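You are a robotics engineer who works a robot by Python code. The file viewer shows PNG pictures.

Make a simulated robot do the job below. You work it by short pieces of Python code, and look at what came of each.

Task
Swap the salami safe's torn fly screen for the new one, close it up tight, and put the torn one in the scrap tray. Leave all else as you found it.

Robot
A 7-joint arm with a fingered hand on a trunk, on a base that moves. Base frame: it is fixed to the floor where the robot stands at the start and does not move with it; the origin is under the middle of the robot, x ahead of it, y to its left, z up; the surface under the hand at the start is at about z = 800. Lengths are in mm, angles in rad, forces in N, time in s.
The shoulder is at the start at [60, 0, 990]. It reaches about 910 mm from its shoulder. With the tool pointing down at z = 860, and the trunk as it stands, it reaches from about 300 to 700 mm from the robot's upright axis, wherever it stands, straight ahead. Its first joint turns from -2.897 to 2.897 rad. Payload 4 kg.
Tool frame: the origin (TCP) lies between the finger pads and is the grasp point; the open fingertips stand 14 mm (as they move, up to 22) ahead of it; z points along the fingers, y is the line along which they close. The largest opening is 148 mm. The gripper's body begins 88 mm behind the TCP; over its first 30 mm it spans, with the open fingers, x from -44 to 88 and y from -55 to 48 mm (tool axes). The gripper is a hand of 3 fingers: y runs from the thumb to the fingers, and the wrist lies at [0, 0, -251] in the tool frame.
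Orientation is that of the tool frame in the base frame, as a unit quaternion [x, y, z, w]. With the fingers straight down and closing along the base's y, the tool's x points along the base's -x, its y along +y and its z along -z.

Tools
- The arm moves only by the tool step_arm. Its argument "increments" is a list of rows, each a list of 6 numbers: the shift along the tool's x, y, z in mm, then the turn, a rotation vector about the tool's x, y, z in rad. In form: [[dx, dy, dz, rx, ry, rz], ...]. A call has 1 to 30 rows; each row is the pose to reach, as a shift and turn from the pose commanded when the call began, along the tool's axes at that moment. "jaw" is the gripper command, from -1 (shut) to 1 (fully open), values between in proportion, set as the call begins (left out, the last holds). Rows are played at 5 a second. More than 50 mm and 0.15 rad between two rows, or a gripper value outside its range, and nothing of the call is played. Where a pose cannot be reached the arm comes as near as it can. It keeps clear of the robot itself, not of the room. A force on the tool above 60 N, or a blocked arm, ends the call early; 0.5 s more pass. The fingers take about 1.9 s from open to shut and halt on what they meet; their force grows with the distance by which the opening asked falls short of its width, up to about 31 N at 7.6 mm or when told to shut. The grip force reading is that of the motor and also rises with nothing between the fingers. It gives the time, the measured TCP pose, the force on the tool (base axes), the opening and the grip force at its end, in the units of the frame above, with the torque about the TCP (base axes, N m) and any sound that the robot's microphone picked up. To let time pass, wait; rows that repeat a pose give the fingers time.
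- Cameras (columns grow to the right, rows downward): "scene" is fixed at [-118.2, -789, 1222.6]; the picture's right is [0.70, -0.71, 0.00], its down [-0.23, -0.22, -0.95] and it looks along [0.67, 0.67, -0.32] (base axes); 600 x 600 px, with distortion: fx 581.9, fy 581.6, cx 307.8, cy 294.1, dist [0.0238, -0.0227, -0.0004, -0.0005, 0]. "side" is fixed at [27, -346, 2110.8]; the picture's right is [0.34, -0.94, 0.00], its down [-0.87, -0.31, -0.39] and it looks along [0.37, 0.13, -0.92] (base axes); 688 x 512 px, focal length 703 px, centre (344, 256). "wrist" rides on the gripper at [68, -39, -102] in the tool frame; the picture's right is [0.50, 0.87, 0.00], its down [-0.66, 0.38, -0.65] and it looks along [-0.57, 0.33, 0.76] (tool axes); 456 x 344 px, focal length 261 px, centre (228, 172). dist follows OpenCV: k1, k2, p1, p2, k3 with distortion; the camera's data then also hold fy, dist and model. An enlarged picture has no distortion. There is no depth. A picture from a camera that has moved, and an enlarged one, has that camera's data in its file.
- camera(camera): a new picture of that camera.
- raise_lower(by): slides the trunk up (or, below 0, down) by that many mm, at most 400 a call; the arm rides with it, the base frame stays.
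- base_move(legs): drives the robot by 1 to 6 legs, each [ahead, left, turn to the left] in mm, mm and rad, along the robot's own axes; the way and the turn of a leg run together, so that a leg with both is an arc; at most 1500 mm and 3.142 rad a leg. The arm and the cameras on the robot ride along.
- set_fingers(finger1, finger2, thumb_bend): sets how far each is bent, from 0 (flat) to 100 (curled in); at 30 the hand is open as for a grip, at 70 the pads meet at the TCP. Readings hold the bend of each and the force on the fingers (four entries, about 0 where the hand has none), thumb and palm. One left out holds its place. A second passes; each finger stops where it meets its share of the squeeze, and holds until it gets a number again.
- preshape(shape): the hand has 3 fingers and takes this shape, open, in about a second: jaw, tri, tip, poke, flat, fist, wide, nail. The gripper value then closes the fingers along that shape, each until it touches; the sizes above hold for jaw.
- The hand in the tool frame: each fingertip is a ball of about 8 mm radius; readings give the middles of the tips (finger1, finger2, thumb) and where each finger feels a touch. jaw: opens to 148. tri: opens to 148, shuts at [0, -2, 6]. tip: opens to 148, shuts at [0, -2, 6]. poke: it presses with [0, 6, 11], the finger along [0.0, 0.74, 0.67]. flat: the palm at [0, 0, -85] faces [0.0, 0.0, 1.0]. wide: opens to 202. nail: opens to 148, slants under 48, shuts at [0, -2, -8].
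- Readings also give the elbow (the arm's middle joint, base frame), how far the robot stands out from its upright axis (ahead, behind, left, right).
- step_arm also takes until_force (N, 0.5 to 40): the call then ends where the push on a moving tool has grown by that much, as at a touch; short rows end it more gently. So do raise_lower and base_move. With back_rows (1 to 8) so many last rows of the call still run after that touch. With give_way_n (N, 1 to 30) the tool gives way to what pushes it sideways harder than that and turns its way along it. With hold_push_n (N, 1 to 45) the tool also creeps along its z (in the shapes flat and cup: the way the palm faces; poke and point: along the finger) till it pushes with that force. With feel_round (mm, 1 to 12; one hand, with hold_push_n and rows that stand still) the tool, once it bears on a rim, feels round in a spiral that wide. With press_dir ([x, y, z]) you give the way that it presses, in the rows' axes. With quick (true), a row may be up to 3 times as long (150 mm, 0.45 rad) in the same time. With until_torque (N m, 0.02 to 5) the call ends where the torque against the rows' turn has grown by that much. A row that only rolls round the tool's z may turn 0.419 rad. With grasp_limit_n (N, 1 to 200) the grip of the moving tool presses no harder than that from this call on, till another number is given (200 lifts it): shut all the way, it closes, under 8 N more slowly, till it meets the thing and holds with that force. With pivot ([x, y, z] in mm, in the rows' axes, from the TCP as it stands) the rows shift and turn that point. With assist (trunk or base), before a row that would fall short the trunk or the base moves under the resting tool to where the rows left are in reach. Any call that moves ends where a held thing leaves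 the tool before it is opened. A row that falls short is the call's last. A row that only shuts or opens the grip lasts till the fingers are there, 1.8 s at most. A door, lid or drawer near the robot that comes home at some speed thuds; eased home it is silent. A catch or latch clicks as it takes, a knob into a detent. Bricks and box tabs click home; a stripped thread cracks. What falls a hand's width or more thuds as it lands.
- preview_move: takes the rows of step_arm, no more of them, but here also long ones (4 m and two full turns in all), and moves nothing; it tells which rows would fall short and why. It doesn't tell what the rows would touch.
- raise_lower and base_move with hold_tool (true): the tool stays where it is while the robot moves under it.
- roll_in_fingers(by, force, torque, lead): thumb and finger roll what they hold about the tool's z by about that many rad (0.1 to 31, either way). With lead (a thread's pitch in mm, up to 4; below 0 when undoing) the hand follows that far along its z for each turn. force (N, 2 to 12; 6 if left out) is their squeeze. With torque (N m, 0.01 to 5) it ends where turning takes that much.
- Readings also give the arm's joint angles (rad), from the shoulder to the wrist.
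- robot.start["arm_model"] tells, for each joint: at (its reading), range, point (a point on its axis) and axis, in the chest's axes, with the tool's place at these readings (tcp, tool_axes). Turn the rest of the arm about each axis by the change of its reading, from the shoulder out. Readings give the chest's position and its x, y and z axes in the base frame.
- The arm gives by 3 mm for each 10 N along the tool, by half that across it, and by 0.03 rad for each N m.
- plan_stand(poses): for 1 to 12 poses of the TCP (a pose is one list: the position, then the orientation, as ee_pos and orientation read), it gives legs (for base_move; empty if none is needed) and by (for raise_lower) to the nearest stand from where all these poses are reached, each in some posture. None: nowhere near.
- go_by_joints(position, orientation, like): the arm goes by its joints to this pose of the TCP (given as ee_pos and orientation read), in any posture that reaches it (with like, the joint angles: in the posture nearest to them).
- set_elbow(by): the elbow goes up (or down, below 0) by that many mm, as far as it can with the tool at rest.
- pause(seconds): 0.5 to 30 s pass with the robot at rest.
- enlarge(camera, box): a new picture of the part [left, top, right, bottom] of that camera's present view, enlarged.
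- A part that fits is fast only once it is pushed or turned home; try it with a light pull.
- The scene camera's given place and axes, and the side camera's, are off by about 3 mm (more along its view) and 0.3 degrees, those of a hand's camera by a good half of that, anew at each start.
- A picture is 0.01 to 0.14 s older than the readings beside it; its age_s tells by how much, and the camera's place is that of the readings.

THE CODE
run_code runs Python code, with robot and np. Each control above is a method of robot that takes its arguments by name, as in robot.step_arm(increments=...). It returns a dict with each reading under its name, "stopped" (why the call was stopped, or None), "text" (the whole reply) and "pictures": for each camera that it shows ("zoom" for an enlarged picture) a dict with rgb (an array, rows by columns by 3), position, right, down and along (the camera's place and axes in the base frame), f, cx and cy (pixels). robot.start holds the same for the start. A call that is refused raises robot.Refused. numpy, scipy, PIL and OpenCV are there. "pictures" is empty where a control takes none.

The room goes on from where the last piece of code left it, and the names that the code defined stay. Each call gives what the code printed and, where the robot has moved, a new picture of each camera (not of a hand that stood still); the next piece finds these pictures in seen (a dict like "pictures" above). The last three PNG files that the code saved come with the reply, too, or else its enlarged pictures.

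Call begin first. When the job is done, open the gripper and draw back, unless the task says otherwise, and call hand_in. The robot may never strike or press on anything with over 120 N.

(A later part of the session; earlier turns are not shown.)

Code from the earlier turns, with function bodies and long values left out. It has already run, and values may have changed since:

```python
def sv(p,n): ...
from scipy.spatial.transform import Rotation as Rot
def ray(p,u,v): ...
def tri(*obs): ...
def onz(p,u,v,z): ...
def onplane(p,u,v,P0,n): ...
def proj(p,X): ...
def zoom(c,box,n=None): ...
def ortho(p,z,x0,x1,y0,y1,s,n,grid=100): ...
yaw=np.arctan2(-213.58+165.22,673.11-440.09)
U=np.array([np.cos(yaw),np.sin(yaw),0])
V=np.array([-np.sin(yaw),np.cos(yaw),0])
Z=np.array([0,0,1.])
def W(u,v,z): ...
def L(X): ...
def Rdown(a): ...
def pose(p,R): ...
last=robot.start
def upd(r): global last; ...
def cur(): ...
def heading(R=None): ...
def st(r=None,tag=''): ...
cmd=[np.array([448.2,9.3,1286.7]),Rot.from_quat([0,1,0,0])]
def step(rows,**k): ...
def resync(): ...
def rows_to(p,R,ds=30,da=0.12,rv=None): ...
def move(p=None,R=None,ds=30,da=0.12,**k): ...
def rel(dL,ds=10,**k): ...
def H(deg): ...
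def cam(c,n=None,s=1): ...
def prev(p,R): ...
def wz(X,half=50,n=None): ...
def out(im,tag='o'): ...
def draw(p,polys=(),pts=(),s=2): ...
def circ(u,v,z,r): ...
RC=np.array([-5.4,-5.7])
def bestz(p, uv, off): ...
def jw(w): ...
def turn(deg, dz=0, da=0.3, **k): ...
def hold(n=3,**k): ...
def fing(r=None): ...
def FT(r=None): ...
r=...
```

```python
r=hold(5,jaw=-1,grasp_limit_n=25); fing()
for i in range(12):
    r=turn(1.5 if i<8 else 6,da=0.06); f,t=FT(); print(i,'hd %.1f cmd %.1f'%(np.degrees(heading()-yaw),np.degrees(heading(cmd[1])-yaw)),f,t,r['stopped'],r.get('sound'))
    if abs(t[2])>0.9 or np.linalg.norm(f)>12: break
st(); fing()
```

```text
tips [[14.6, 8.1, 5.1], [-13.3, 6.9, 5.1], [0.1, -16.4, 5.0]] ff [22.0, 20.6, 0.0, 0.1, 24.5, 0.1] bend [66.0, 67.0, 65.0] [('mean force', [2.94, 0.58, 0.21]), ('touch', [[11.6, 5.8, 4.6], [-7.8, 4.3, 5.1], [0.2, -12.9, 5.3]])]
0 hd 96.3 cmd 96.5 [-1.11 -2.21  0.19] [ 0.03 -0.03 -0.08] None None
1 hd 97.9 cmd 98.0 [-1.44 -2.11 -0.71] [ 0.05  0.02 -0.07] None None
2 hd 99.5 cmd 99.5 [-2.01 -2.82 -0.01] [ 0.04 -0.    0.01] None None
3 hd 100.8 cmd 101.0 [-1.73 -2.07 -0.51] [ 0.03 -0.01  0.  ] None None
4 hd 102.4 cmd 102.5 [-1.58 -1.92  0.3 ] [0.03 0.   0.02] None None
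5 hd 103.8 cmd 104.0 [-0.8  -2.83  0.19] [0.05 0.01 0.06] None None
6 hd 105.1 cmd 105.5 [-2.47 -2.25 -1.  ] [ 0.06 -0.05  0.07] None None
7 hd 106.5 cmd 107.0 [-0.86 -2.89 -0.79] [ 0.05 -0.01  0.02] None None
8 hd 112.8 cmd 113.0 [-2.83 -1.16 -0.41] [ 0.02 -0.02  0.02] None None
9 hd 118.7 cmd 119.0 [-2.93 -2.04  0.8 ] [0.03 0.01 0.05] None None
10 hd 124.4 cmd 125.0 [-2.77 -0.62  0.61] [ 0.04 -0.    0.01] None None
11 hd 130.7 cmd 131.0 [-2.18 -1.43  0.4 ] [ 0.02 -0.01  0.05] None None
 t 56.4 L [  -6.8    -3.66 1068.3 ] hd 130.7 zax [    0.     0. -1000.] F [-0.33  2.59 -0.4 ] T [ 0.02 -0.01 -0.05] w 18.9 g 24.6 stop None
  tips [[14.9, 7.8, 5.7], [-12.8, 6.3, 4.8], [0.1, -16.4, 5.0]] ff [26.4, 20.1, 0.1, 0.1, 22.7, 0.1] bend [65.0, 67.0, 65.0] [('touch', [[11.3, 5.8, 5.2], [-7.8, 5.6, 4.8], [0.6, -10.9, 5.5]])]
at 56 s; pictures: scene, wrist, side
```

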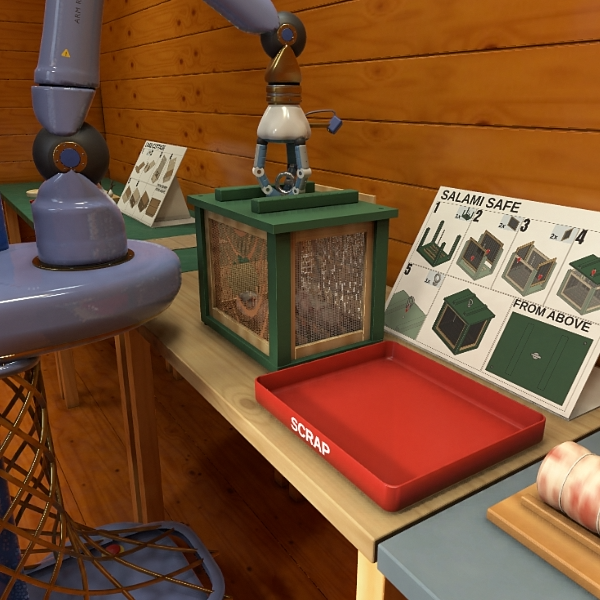

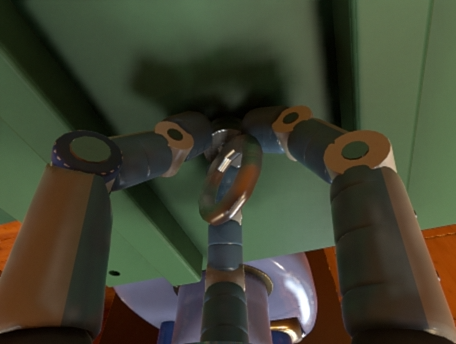

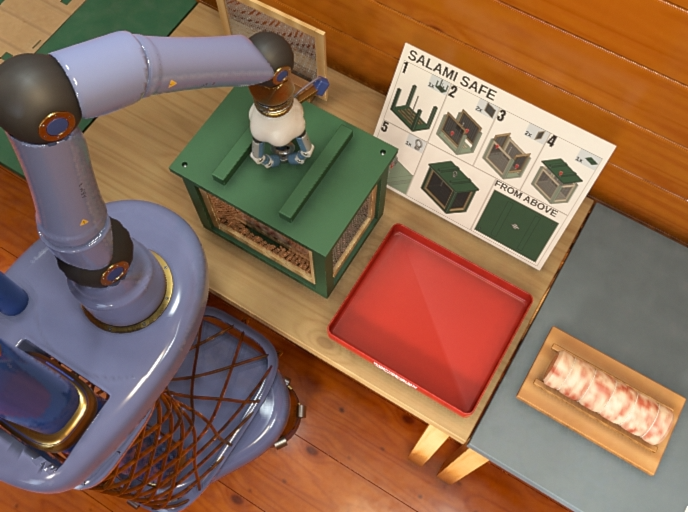

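```python
total=36
def lg(tag=''):
    r=hold(3); f=np.array(r['mean force'])@np.array([U,V,Z]).T
    print(tag,'tot',total,'hd %.0f'%np.degrees(heading(cmd[1])-yaw),'cmd',L(cmd[0]),'meas',L(r['ee_pos']),'F',f,'Tz %.2f'%r['wrist_torque'][2],'g',r['grasp_force'],r['width'],r.get('sound',''))
    return f
for i in range(6):
    r=turn(44,dz=0.15,da=0.2); total+=44
    if r['stopped']: print(r['stopped']); break
    f=lg()
    if np.linalg.norm(f)>10: break
fing()
```

```text
tot 80 hd 175 cmd [  -5.4    -5.7  1068.95] meas [  -6.66   -3.83 1069.3 ] F [-2.92  0.53  0.18] Tz -0.03 g 24.7 18.9 
 tot 124 hd -141 cmd [  -5.4   -5.7 1069.1] meas [  -6.77   -5.29 1068.9 ] F [-3.77 -1.24  0.  ] Tz -0.01 g 24.9 18.9 
 tot 168 hd -97 cmd [  -5.4    -5.7  1069.25] meas [  -4.99   -6.96 1069.1 ] F [-2.63 -4.51  0.23] Tz 0.00 g 25.2 18.6 
 tot 212 hd -53 cmd [  -5.4   -5.7 1069.4] meas [  -5.97   -7.16 1068.5 ] F [ 2.12 -4.7  -0.12] Tz -0.01 g 25.1 18.5 
 tot 256 hd -9 cmd [  -5.4    -5.7  1069.55] meas [  -4.77   -7.02 1068.9 ] F [ 4.51 -2.03  0.25] Tz -0.07 g 24.4 17.9 
 tot 300 hd 35 cmd [  -5.4   -5.7 1069.7] meas [  -2.48   -4.8  1069.3 ] F [5.05 0.15 0.2 ] Tz -0.03 g 25.3 18.0 
  tips [[14.8, 8.7, 4.4], [-13.0, 6.8, 5.0], [0.3, -15.0, 5.5]] ff [25.1, 19.9, 0.0, 0.0, 21.7, 0.0] bend [66.0, 67.0, 65.0] [('mean force', [4.97, -0.88, 0.2]), ('touch', [[11.1, 6.3, 5.4], [-7.8, 5.7, 5.2], [0.8, -11.0, 4.6]])]
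at 70 s; pictures: scene, wrist, side
```

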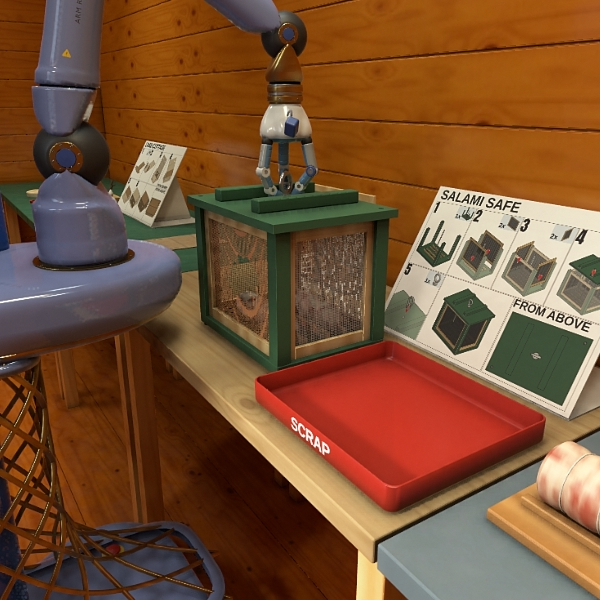

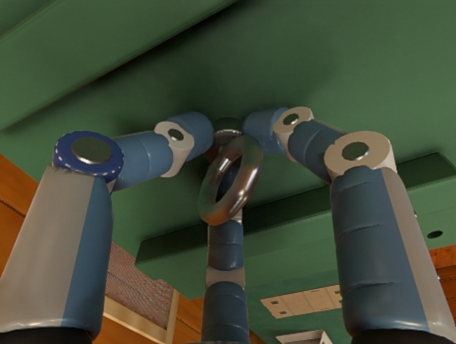

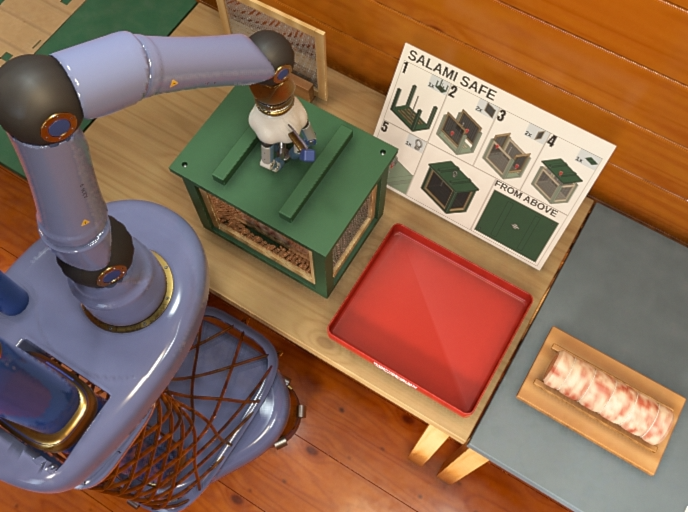

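```python
def mf(n=3):
    r=hold(n); return np.array(r['mean force'])@np.array([U,V,Z]).T
def pulltest():
    z0=cmd[0].copy(); fs=[]
    for i in range(4):
        rel([0,0,0.8]); f=mf(); fs.append(round(f[2],2))
        if f[2]<-2.2: break
    held=fs[-1]<-1.8
    print('pull',fs,'held' if held else 'FREE')
    if held: move(z0)
    return held
held=pulltest()
if held:
    hold(2,jaw=jw(40)); fing()
    turn(-300,da=0.35); st(); print(last['joint angles'])
    hold(8,jaw=-1,grasp_limit_n=15); fing(); lg()
    for i in range(3):
        r=turn(100,dz=0.35,da=0.25); total+=100
        if r['stopped']: print(r['stopped']); break
        f=lg()
    held=pulltest()
```

```text
pull [np.float64(-0.3), np.float64(-2.96)] held
  tips [[25.7, 13.9, 6.0], [-24.2, 13.4, 6.4], [-0.1, -27.8, 6.2]] ff [0.0, 0.0, 0.0, 0.1, 0.1, 0.0] bend [59.0, 59.0, 59.0] [('mean force', [-0.01, -0.19, 0.67])]
 t 80.2 L [  -5.67   -4.65 1070.  ] hd 94.6 zax [    0.4    -2.8 -1000. ] F [-0.16  0.27  0.2 ] T [ 0.   -0.02 -0.01] w 40.9 g 0.1 stop None
[0.192, 0.056, -0.175, 2.115, 0.01, 0.97, 2.688]
  tips [[14.3, 9.3, 5.3], [-14.5, 9.2, 4.8], [0.0, -16.8, 5.8]] ff [8.4, 8.2, 0.0, 0.1, 11.1, 0.1] bend [66.0, 66.0, 65.0] [('mean force', [0.46, -0.09, 0.2]), ('touch', [[10.0, 5.0, 5.0], [-9.6, 5.0, 4.7], [-0.1, -11.3, 5.9]])]
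 tot 300 hd 95 cmd [  -5.4   -5.7 1069.7] meas [  -5.6    -4.53 1069.7 ] F [ 0.76 -0.19  0.21] Tz 0.00 g 10.9 19.1 
 tot 400 hd -165 cmd [  -5.4    -5.7  1070.05] meas [  -4.9    -5.92 1069.8 ] F [ 1.76 -2.44  0.13] Tz -0.04 g 15.2 19.2 
 tot 500 hd -65 cmd [  -5.4   -5.7 1070.4] meas [  -5.13   -4.33 1070.  ] F [ 3.42  0.14 -0.15] Tz -0.01 g 14.7 19.2 
 tot 600 hd 35 cmd [  -5.4    -5.7  1070.75] meas [  -5.6    -4.02 1070.1 ] F [-2.18  2.07 -0.14] Tz -0.02 g 15.2 19.1 
pull [np.float64(-1.55), np.float64(-4.47)] held
at 94 s; pictures: scene, wrist, side
```

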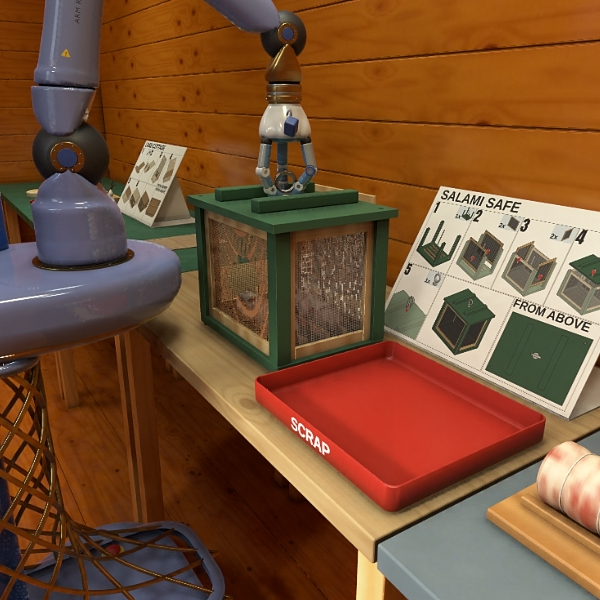

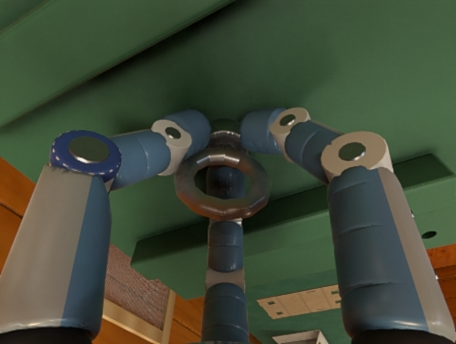

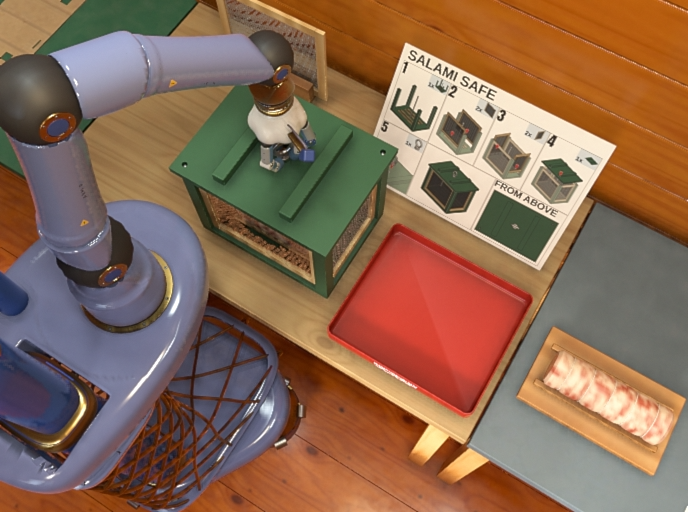

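```python
def stroke():
    global total
    hold(2,jaw=jw(40))
    turn(-300,da=0.35)
    hold(10,jaw=-1,grasp_limit_n=15); print('  touch',last.get('touch'),last['grasp_force'])
    assert last['grasp_force']>6 and 15<last['width']<23
    for i in range(3):
        r=turn(100,dz=0.35,da=0.25); total+=100
        assert not r['stopped'],r['stopped']
        f=lg()
        assert np.linalg.norm(f)<10
    return pulltest()
for k in range(3):
    held=stroke()
    if not held: break
zoom('scene',[255,160,315,220],'a.png')
```

```text
touch [[9.7, 6.3, 5.6], [-9.9, 5.3, 6.3], [-1.1, -11.8, 5.8]] 14.6
 tot 700 hd -165 cmd [  -5.4   -5.7 1071.1] meas [  -5.66   -4.24 1070.8 ] F [1.06 1.42 0.21] Tz -0.03 g 14.9 18.3 
 tot 800 hd -65 cmd [  -5.4    -5.7  1071.45] meas [  -6.53   -4.93 1070.5 ] F [-0.79 -0.29  0.02] Tz -0.05 g 15.1 18.6 
 tot 900 hd 35 cmd [  -5.4   -5.7 1071.8] meas [  -6.02   -5.95 1070.7 ] F [-0.18 -3.32  0.09] Tz -0.03 g 15.0 18.8 
pull [np.float64(-2.0), np.float64(-4.46)] held
  touch [[9.6, 5.7, 5.3], [-9.5, 7.3, 5.4], [1.5, -12.0, 5.2]] 10.8
 tot 1000 hd -165 cmd [  -5.4    -5.7  1072.15] meas [  -6.49   -5.13 1071.8 ] F [-1.93 -2.43  0.14] Tz -0.01 g 15.4 19.8 
 tot 1100 hd -65 cmd [  -5.4   -5.7 1072.5] meas [  -4.87   -5.1  1071.8 ] F [ 0.36 -4.55 -0.08] Tz -0.04 g 15.1 19.8 
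 tot 1200 hd 35 cmd [  -5.4    -5.7  1072.85] meas [  -4.29   -3.95 1072.3 ] F [2.78 0.97 0.01] Tz -0.03 g 15.3 19.9 
pull [np.float64(-1.81), np.float64(-4.65)] held
  touch [[11.0, 5.7, 6.4], [-9.7, 4.5, 5.1], [-0.6, -11.6, 6.0]] 15.2
 tot 1300 hd -165 cmd [  -5.4   -5.7 1073.2] meas [  -5.67   -5.16 1071.9 ] F [-0.4  -0.46 -2.06] Tz -0.02 g 15.5 17.7 
 tot 1400 hd -65 cmd [  -5.4    -5.7  1073.55] meas [  -5.24   -5.27 1072.9 ] F [-0.63  0.34 -3.41] Tz -0.01 g 15.2 17.6 
 tot 1500 hd 35 cmd [  -5.4   -5.7 1073.9] meas [  -5.02   -5.33 1073.2 ] F [ 1.58 -2.25 -3.07] Tz -0.06 g 14.9 17.9 
pull [np.float64(-3.02)] held
at 150 s; pictures: scene, wrist, side, a.png
```

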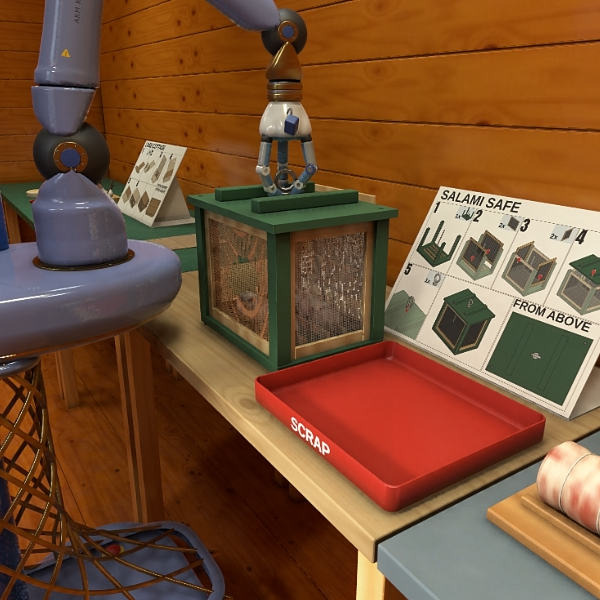

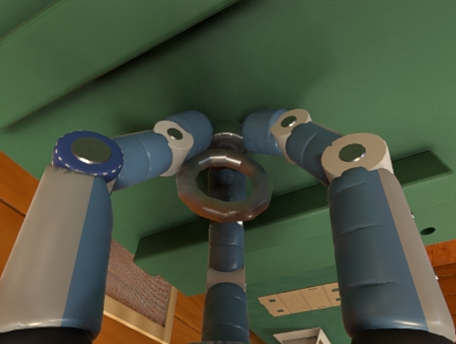

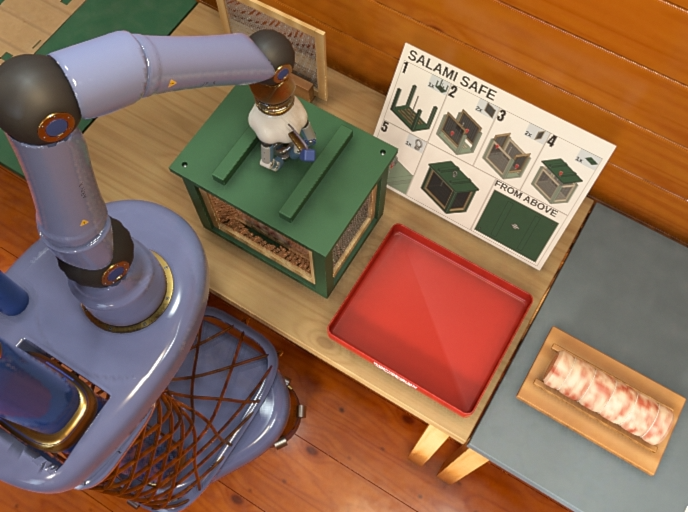

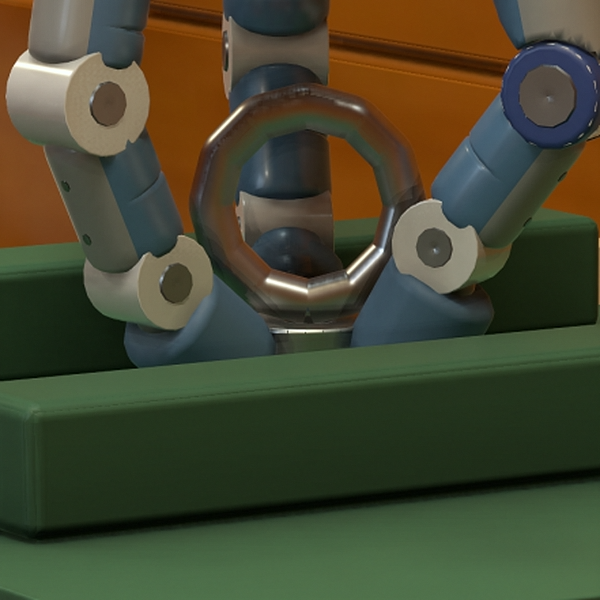

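```python
print(mf(4)); z0=cmd[0].copy()
for i in range(4):
    rel([0,0,0.6]); f=mf(4); print(L(cmd[0]),L(last['ee_pos']),f,last.get('touch'))
    if f[2]<-5.5: break
zoom('scene',[255,160,315,220],'a.png')
```

```text
[ 1.8  -1.64 -2.96]
[  -5.4   -5.7 1074.5] [  -4.94   -5.21 1073.3 ] [ 0.5  -0.62 -2.9 ] [[11.1, 4.5, 5.8], [-9.7, 4.2, 5.9], [0.2, -11.1, 5.6]]
[  -5.4   -5.7 1075.1] [  -5.32   -4.37 1073.5 ] [ 1.37 -1.17 -5.48] [[11.0, 4.3, 6.5], [-9.8, 4.7, 6.2], [-0.1, -11.6, 5.5]]
[  -5.4   -5.7 1075.7] [  -5.09   -4.53 1073.6 ] [-0.39 -0.29 -6.03] [[11.3, 4.9, 6.5], [-10.0, 5.3, 6.5], [0.8, -10.8, 5.0]]
at 158 s; pictures: scene, wrist, side, a.png
```

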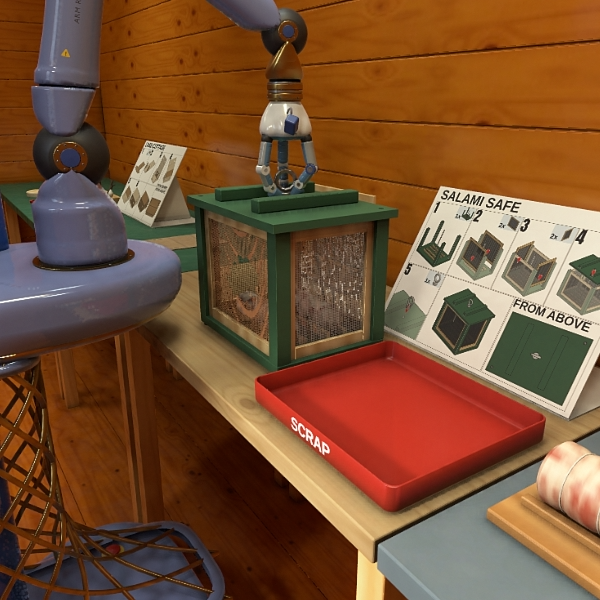

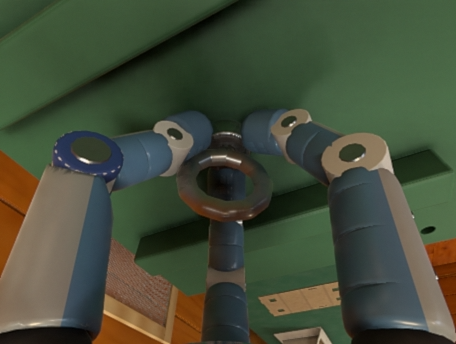

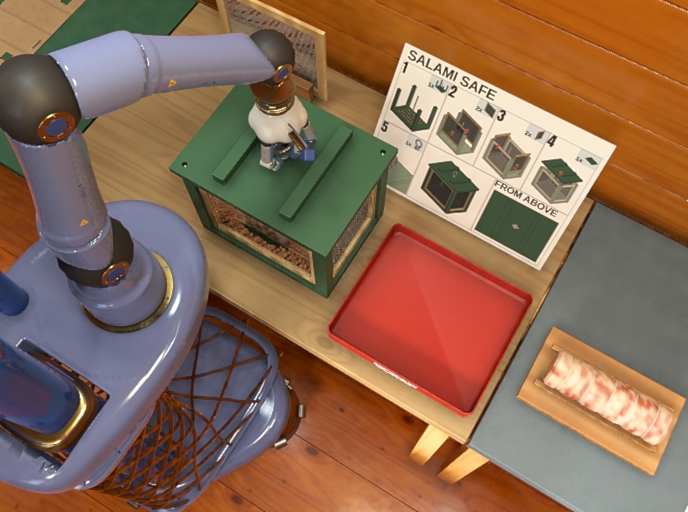

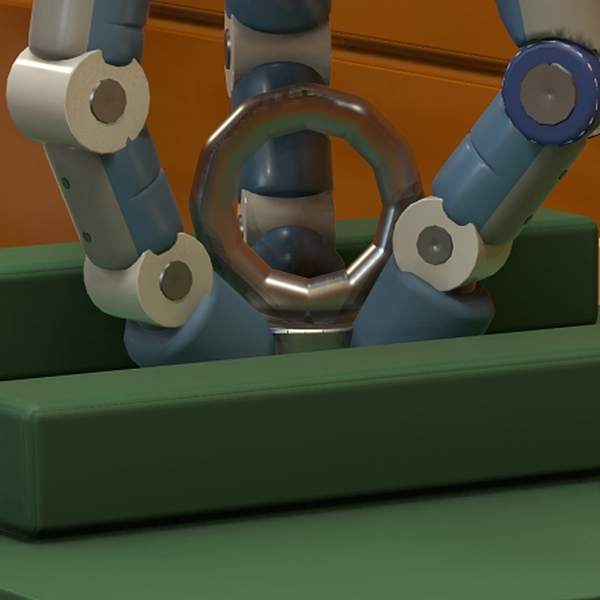

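```python
move(W(*RC,1073.7))
def pulltest():
    z0=cmd[0].copy(); fs=[]
    for i in range(4):
        rel([0,0,1.0]); f=mf(); fs.append(round(float(f[2]),2))
        if f[2]<-4: break
    held=fs[-1]<-3
    print('pull',fs,'held' if held else 'FREE')
    if held: move(z0)
    return held
for k in range(3):
    held=stroke()
    if not held: break
zoom('scene',[255,150,315,210],'a.png')
```

```text
touch [[9.6, 7.4, 4.7], [-8.3, 6.1, 6.4], [-1.5, -12.1, 5.9]] 10.3
 tot 1600 hd -165 cmd [  -5.4    -5.7  1074.05] meas [  -7.91   -5.22 1073.1 ] F [-4.74 -0.38  0.  ] Tz -0.02 g 14.6 18.6 
 tot 1700 hd -65 cmd [  -5.4   -5.7 1074.4] meas [  -5.66   -6.69 1075.2 ] F [ 2.13 -5.04  0.04] Tz -0.03 g 15.5 18.6 
 tot 1800 hd 35 cmd [  -5.4    -5.7  1074.75] meas [  -3.4    -3.77 1075.2 ] F [5.07 0.92 0.29] Tz -0.04 g 15.3 18.6 
pull [0.29, -2.18, -4.53] held
  touch [[11.4, 4.7, 6.3], [-10.4, 4.9, 6.1], [0.1, -10.8, 5.7]] 10.5
 tot 1900 hd -165 cmd [  -5.4   -5.7 1075.1] meas [  -6.25   -5.79 1074.7 ] F [ 0.03 -2.34  0.24] Tz 0.03 g 14.5 17.0 
 tot 2000 hd -65 cmd [  -5.4    -5.7  1075.45] meas [  -5.23   -3.84 1075.2 ] F [ 2.76 -0.27  0.01] Tz -0.02 g 14.9 16.9 
 tot 2100 hd 35 cmd [  -5.4   -5.7 1075.8] meas [  -5.82   -3.96 1075.5 ] F [ 0.39  0.56 -0.18] Tz 0.01 g 10.5 16.4 
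pull [-0.24, -0.6, -0.91, -0.47] FREE
at 200 s; pictures: scene, wrist, side, a.png
```

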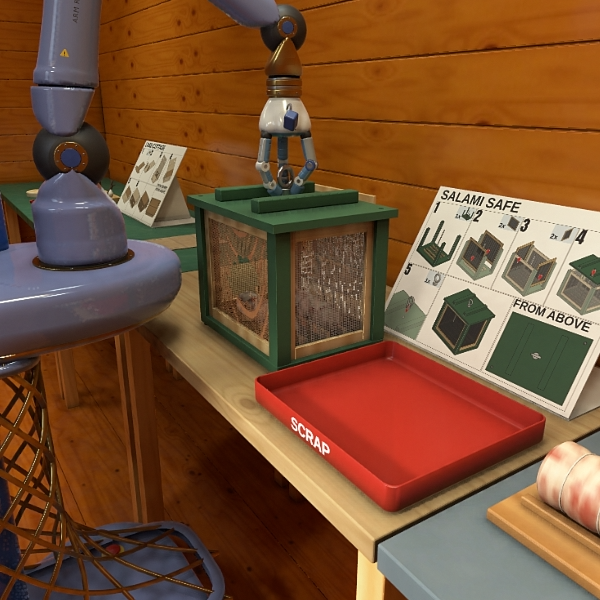

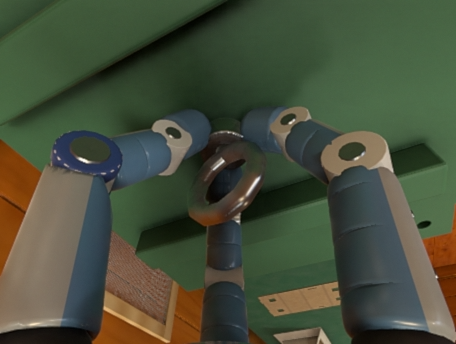

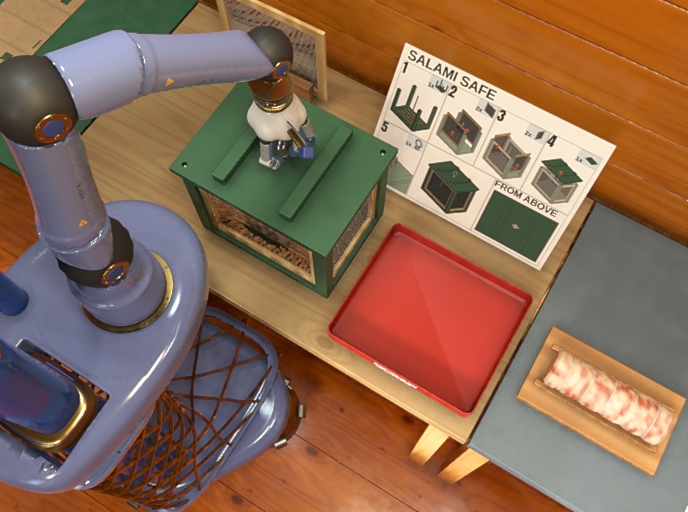

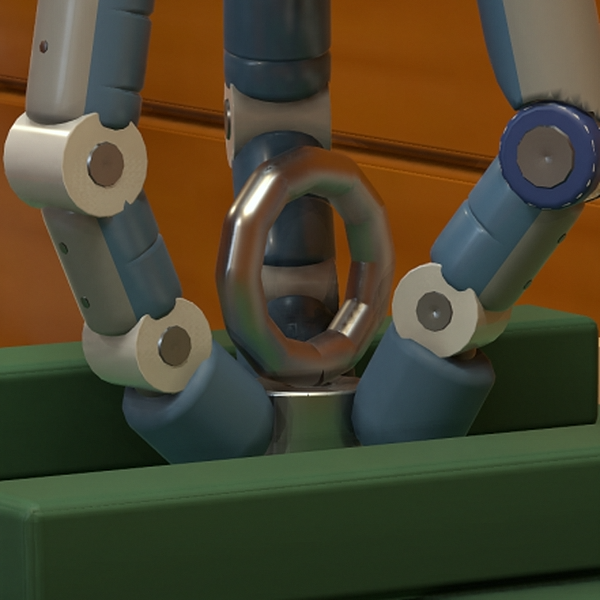

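```python
move(W(*RC,1095),ds=3); print(mf()); move(W(*RC,1135),ds=10); print(mf()); fing(); st()
NUT0=zoom('scene',[250,115,320,185],'a.png'); NUTW0=zoom('wrist',[135,70,321,210],'b.png'); zoom('side',[243,120,323,180],'c.png')
```

```text
[-0.19 -0.05 -0.73]
[-0.34 -0.33 -0.45]
  tips [[15.3, 7.1, 5.8], [-14.4, 7.4, 6.3], [0.6, -16.8, 5.8]] ff [12.6, 12.9, 0.1, 0.0, 17.8, 0.0] bend [65.0, 66.0, 65.0] [('mean force', [-0.4, -0.25, -0.45]), ('touch', [[10.4, 4.2, 6.6], [-10.1, 3.8, 5.6], [0.4, -12.0, 5.4]])]
 t 204.5 L [  -6.2    -5.07 1133.8 ] hd 34.7 zax [   3.15   -7.35 -999.97] F [-0.71  0.47  0.2 ] T [-0.02  0.01 -0.03] w 17.1 g 15.0 stop None
at 205 s; pictures: scene, wrist, side, a.png, b.png, c.png
```

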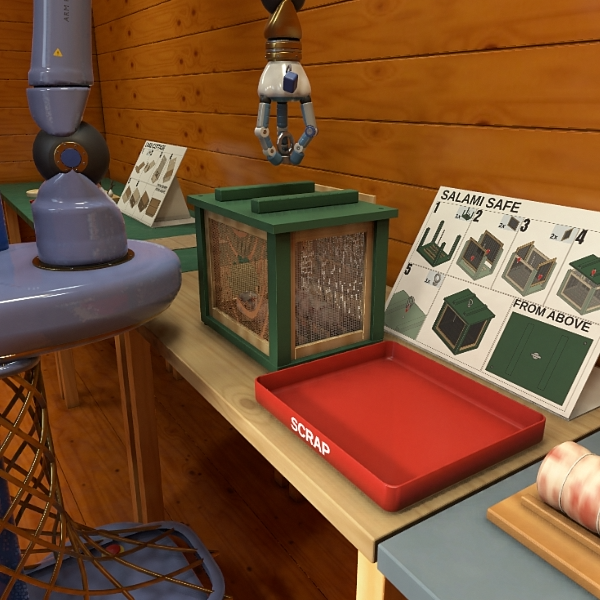

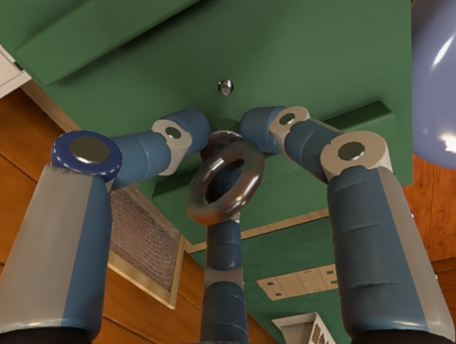

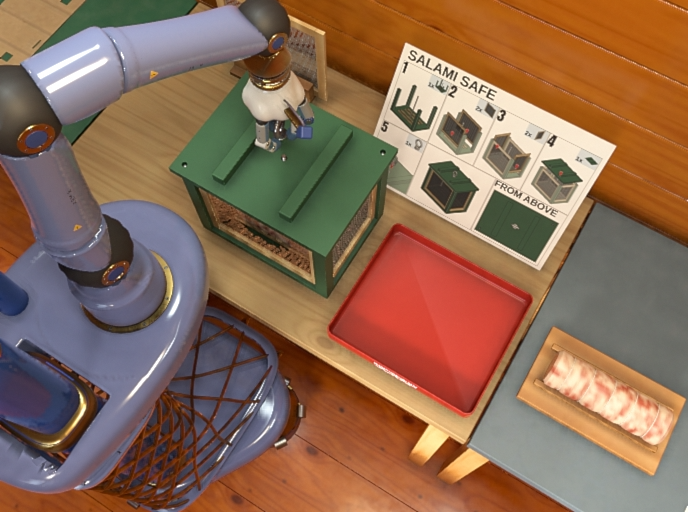

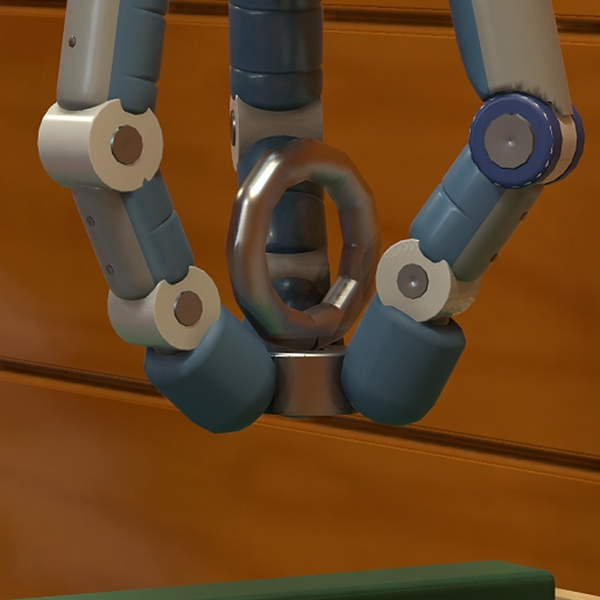

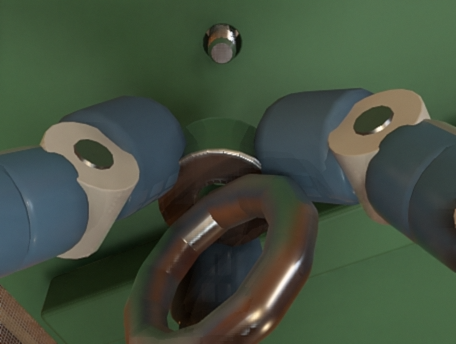

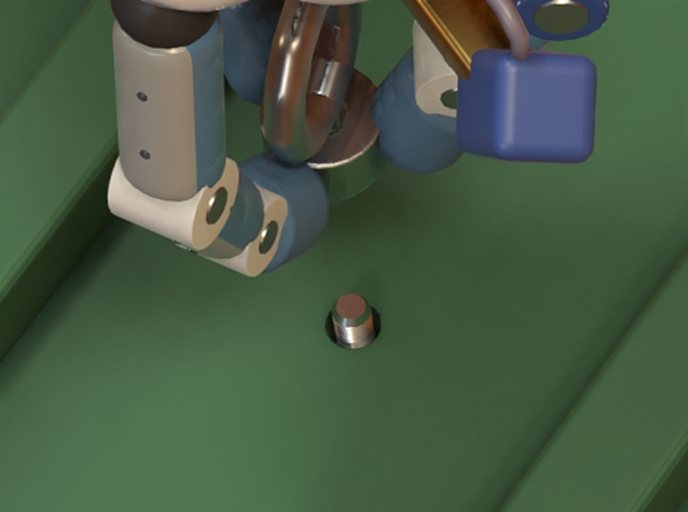

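```python
NP=np.array([-125.,430.])
move(W(*RC,1150),H(35)); move(W(-40,430,1150),ds=25); move(W(*NP,950),ds=25); st(); print(last['joint angles'],last['chest position'])
move(W(*NP,850),ds=15); st()
```

```text
t 211.4 L [-123.52  430.79  946.9 ] hd 34.9 zax [   2.37   -5.51 -999.98] F [-0.18 -0.14 -0.5 ] T [-0.04  0.   -0.02] w 16.7 g 15.0 stop None
[-0.579, 0.412, 0.489, 2.145, -0.321, 0.658, -0.888] [235.5, 160.0, 1138.3]
 t 213.1 L [-124.02  430.28  848.3 ] hd 34.9 zax [   1.33   -8.13 -999.97] F [-0.01  1.02 -1.3 ] T [ 0.01 -0.02  0.02] w 16.9 g 15.1 stop None
at 213 s; pictures: scene, wrist, side
```

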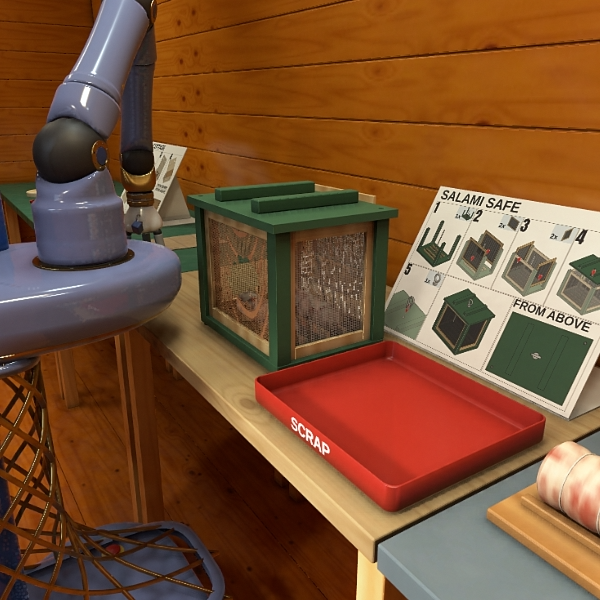

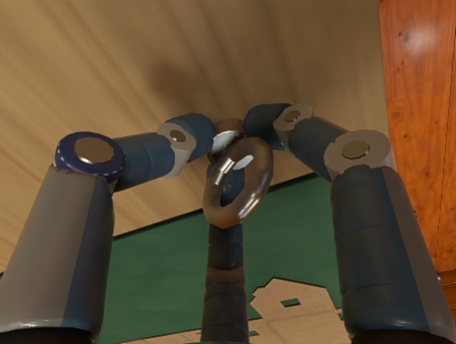

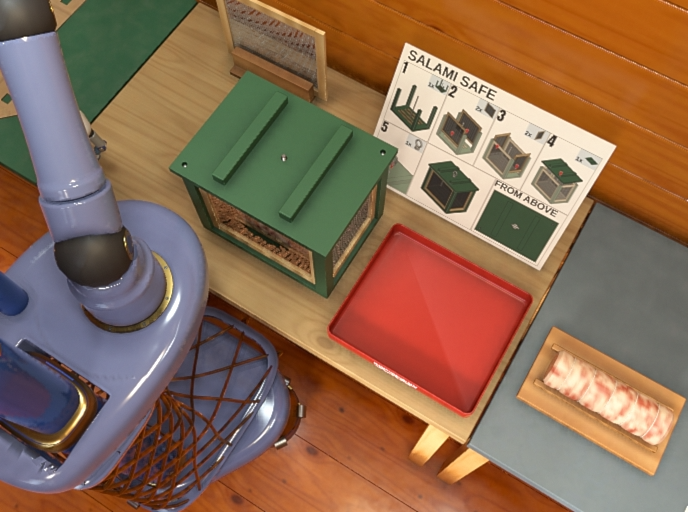

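```python
zoom('wrist',[135,90,321,230],'a.png'); fing()
r=rel([0,0,-45],ds=1.5,until_force=2.5); st(); fing()
zoom('wrist',[135,90,321,230],'b.png')
```

```text
tips [[16.9, 9.6, 6.3], [-12.7, 7.0, 5.3], [-0.1, -14.9, 4.6]] ff [16.1, 12.6, 0.0, 0.0, 13.7, 0.0] bend [64.0, 67.0, 66.0] [('touch', [[12.8, 6.1, 6.3], [-7.5, 5.5, 5.8], [0.9, -8.9, 5.5]])]
STOP stopped in row 24: the force on the tool changed by as much as was asked; the commanded pose now lies on the row's line, as far along as the tool got
 t 218.4 L [-124.73  430.23  816.  ] hd 34.9 zax [   2.37   -5.51 -999.98] F [ 0.12 -0.59  0.6 ] T [ 0.01  0.03 -0.01] w 16.4 g 15.1 stop stopped in row 24: the force on the tool changed by as much as was asked; the commanded pose now lies on the row's line, as far along as the tool got
  tips [[15.8, 10.3, 5.8], [-12.0, 8.2, 5.6], [-0.1, -14.9, 4.6]] ff [18.6, 14.9, 0.0, 0.1, 9.9, 0.1] bend [64.0, 66.0, 66.0] [('touch', [[11.8, 7.2, 5.6], [-8.6, 7.4, 6.4], [0.5, -9.3, 5.3]])]
at 218 s; pictures: scene, wrist, side, a.png, b.png
```

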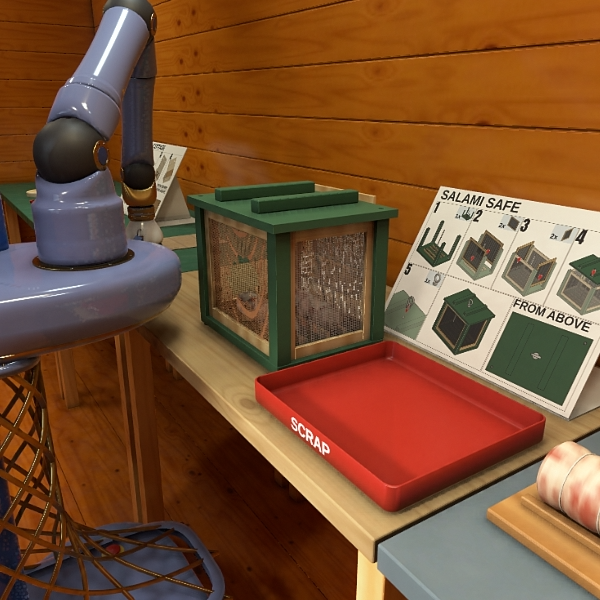

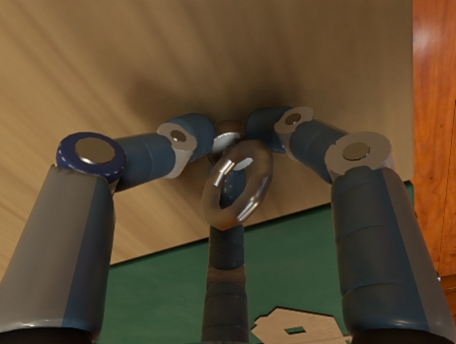

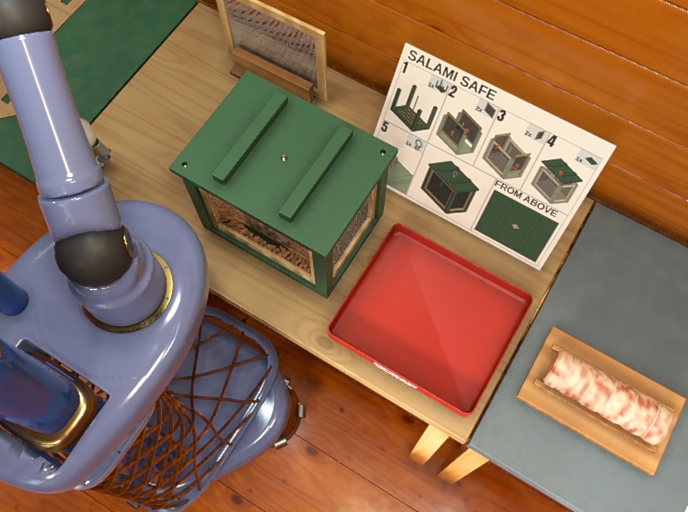

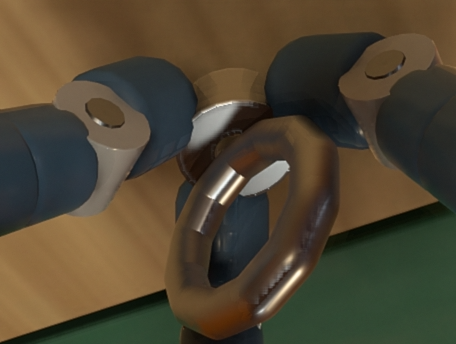

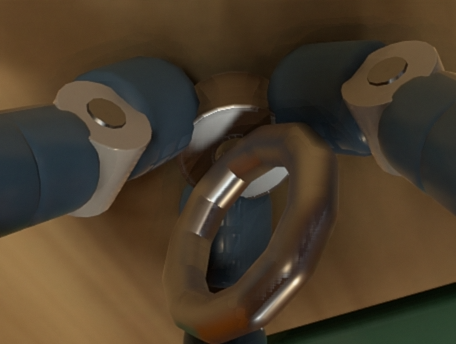

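```python
hold(4,jaw=-1,grasp_limit_n=4); fing()
hold(3,jaw=jw(30)); fing(); hold(3,jaw=jw(52)); fing()
zoom('wrist',[135,90,321,230],'a.png')
move(W(*NP,880),H(35),ds=8); st()
NV=[wz(W(*NP,820),50,'b.png')]
```

```text
tips [[15.8, 10.3, 5.8], [-13.9, 9.7, 6.0], [-0.2, -14.7, 5.6]] ff [8.2, 5.3, 0.1, 0.0, 2.9, 0.1] bend [64.0, 65.0, 66.0] [('mean force', [-0.06, -0.1, 0.75]), ('touch', [[12.0, 7.5, 7.7], [-9.4, 7.1, 7.2], [1.0, -8.4, 5.5]])]
  tips [[19.8, 11.5, 5.3], [-19.0, 11.1, 5.6], [0.2, -21.7, 5.2]] ff [0.1, 0.1, 0.0, 0.1, 0.0, 0.0] bend [62.0, 63.0, 62.0] [('mean force', [0.2, 0.01, 0.75])]
  tips [[28.9, 17.1, 6.4], [-29.7, 17.3, 6.7], [1.1, -34.1, 5.6]] ff [0.2, 0.1, 0.0, 0.0, 0.0, 0.0] bend [56.0, 56.0, 56.0] [('mean force', [0.1, -0.18, 0.3])]
 t 224.8 L [-122.84  430.01  880.3 ] hd 34.7 zax [   -1.84    -0.79 -1000.  ] F [ 0.16 -0.27 -0.1 ] T [-0.03 -0.02  0.02] w 52.0 g 0.1 stop None
at 225 s; pictures: scene, wrist, side, a.png, b.png
```

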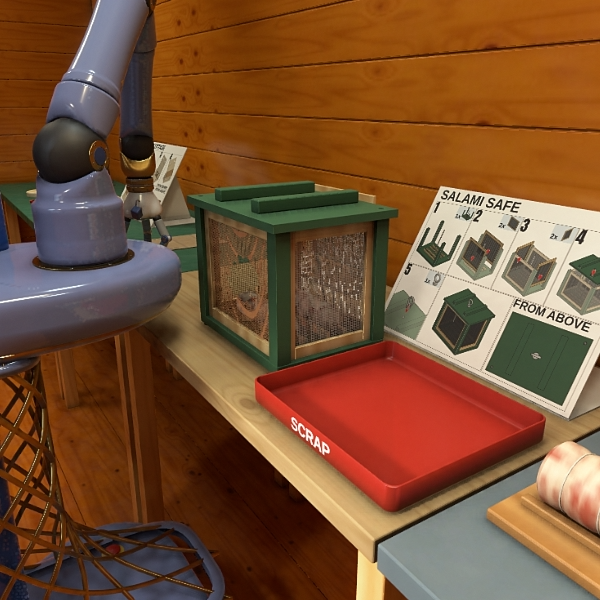

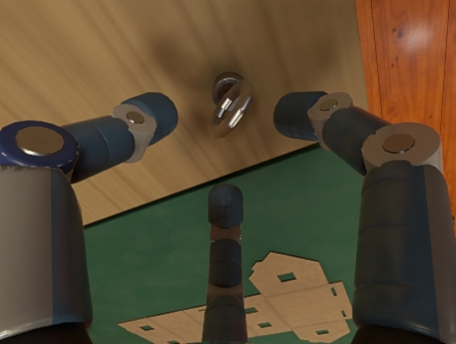

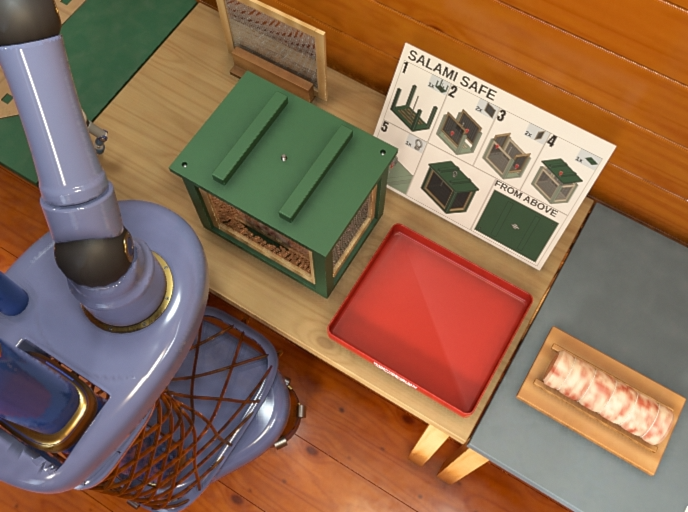

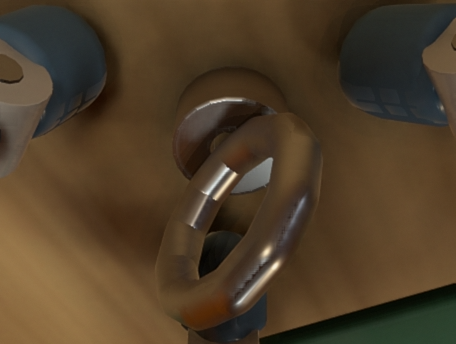

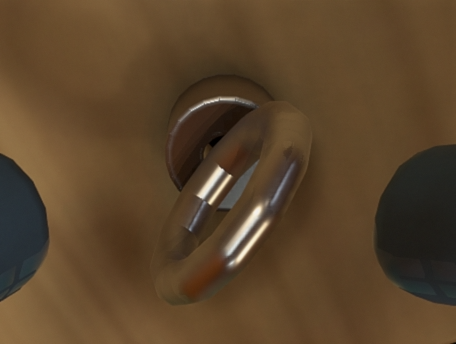

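```python
move(W(*NP,1000),ds=25); move(W(-40,430,1160),ds=25); hold(1,jaw=jw(112))
move(W(-5,10,1160),H(0),ds=25); st(); fing()
zoom('scene',[215,50,345,180],'a.png')
LV={}
move(W(-60,-20,1230),H(0)); LV['A']=cam('wrist'); LV['Az']=zoom('wrist',[70,0,386,238]); 
move(W(40,20,1230),H(-90),da=0.15);
move(W(40,20,1230),H(-180),da=0.15); LV['B']=cam('wrist'); LV['Bz']=zoom('wrist',[70,0,386,238]); 
OFF=np.array([-5.4,-5.7])
def lidpolys(o=OFF,zl=1053.5,a=0):
    c,s=np.cos(a),np.sin(a)
    def P(u,v,z): return W(o[0]+c*u-s*v,o[1]+s*u+c*v,z)
    def rect(u0,u1,v0,v1,z): return [P(u0,v0,z),P(u1,v0,z),P(u1,v1,z),P(u0,v1,z),P(u0,v0,z)]
    return [rect(-119,119,-160,160,zl),rect(-99,99,57,79,zl+22),rect(-99,99,-79,-57,zl+22)]+[[P(u+5*np.cos(t),v+5*np.sin(t),zl) for t in np.linspace(0,6.3,20)] for u,v in [(0,0),(101,-142),(-101,142)]]
out(draw(LV['Az'],lidpolys(),s=2)); out(draw(LV['Bz'],lidpolys(),s=2))
```

```text
t 233.5 L [  -3.81    9.52 1157.8 ] hd 0.0 zax [   -0.2      1.99 -1000.  ] F [-0.25 -1.28 -0.3 ] T [-0.    0.02  0.03] w 110.3 g 0.0 stop None
  tips [[55.3, 32.0, 5.7], [-54.6, 32.2, 6.3], [0.0, -63.8, 6.1]] ff [0.0, 0.0, 0.1, 0.0, 0.0, 0.0] bend [40.0, 40.0, 41.0] []
at 240 s; pictures: scene, wrist, side, a.png, o6.png, o7.png
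```

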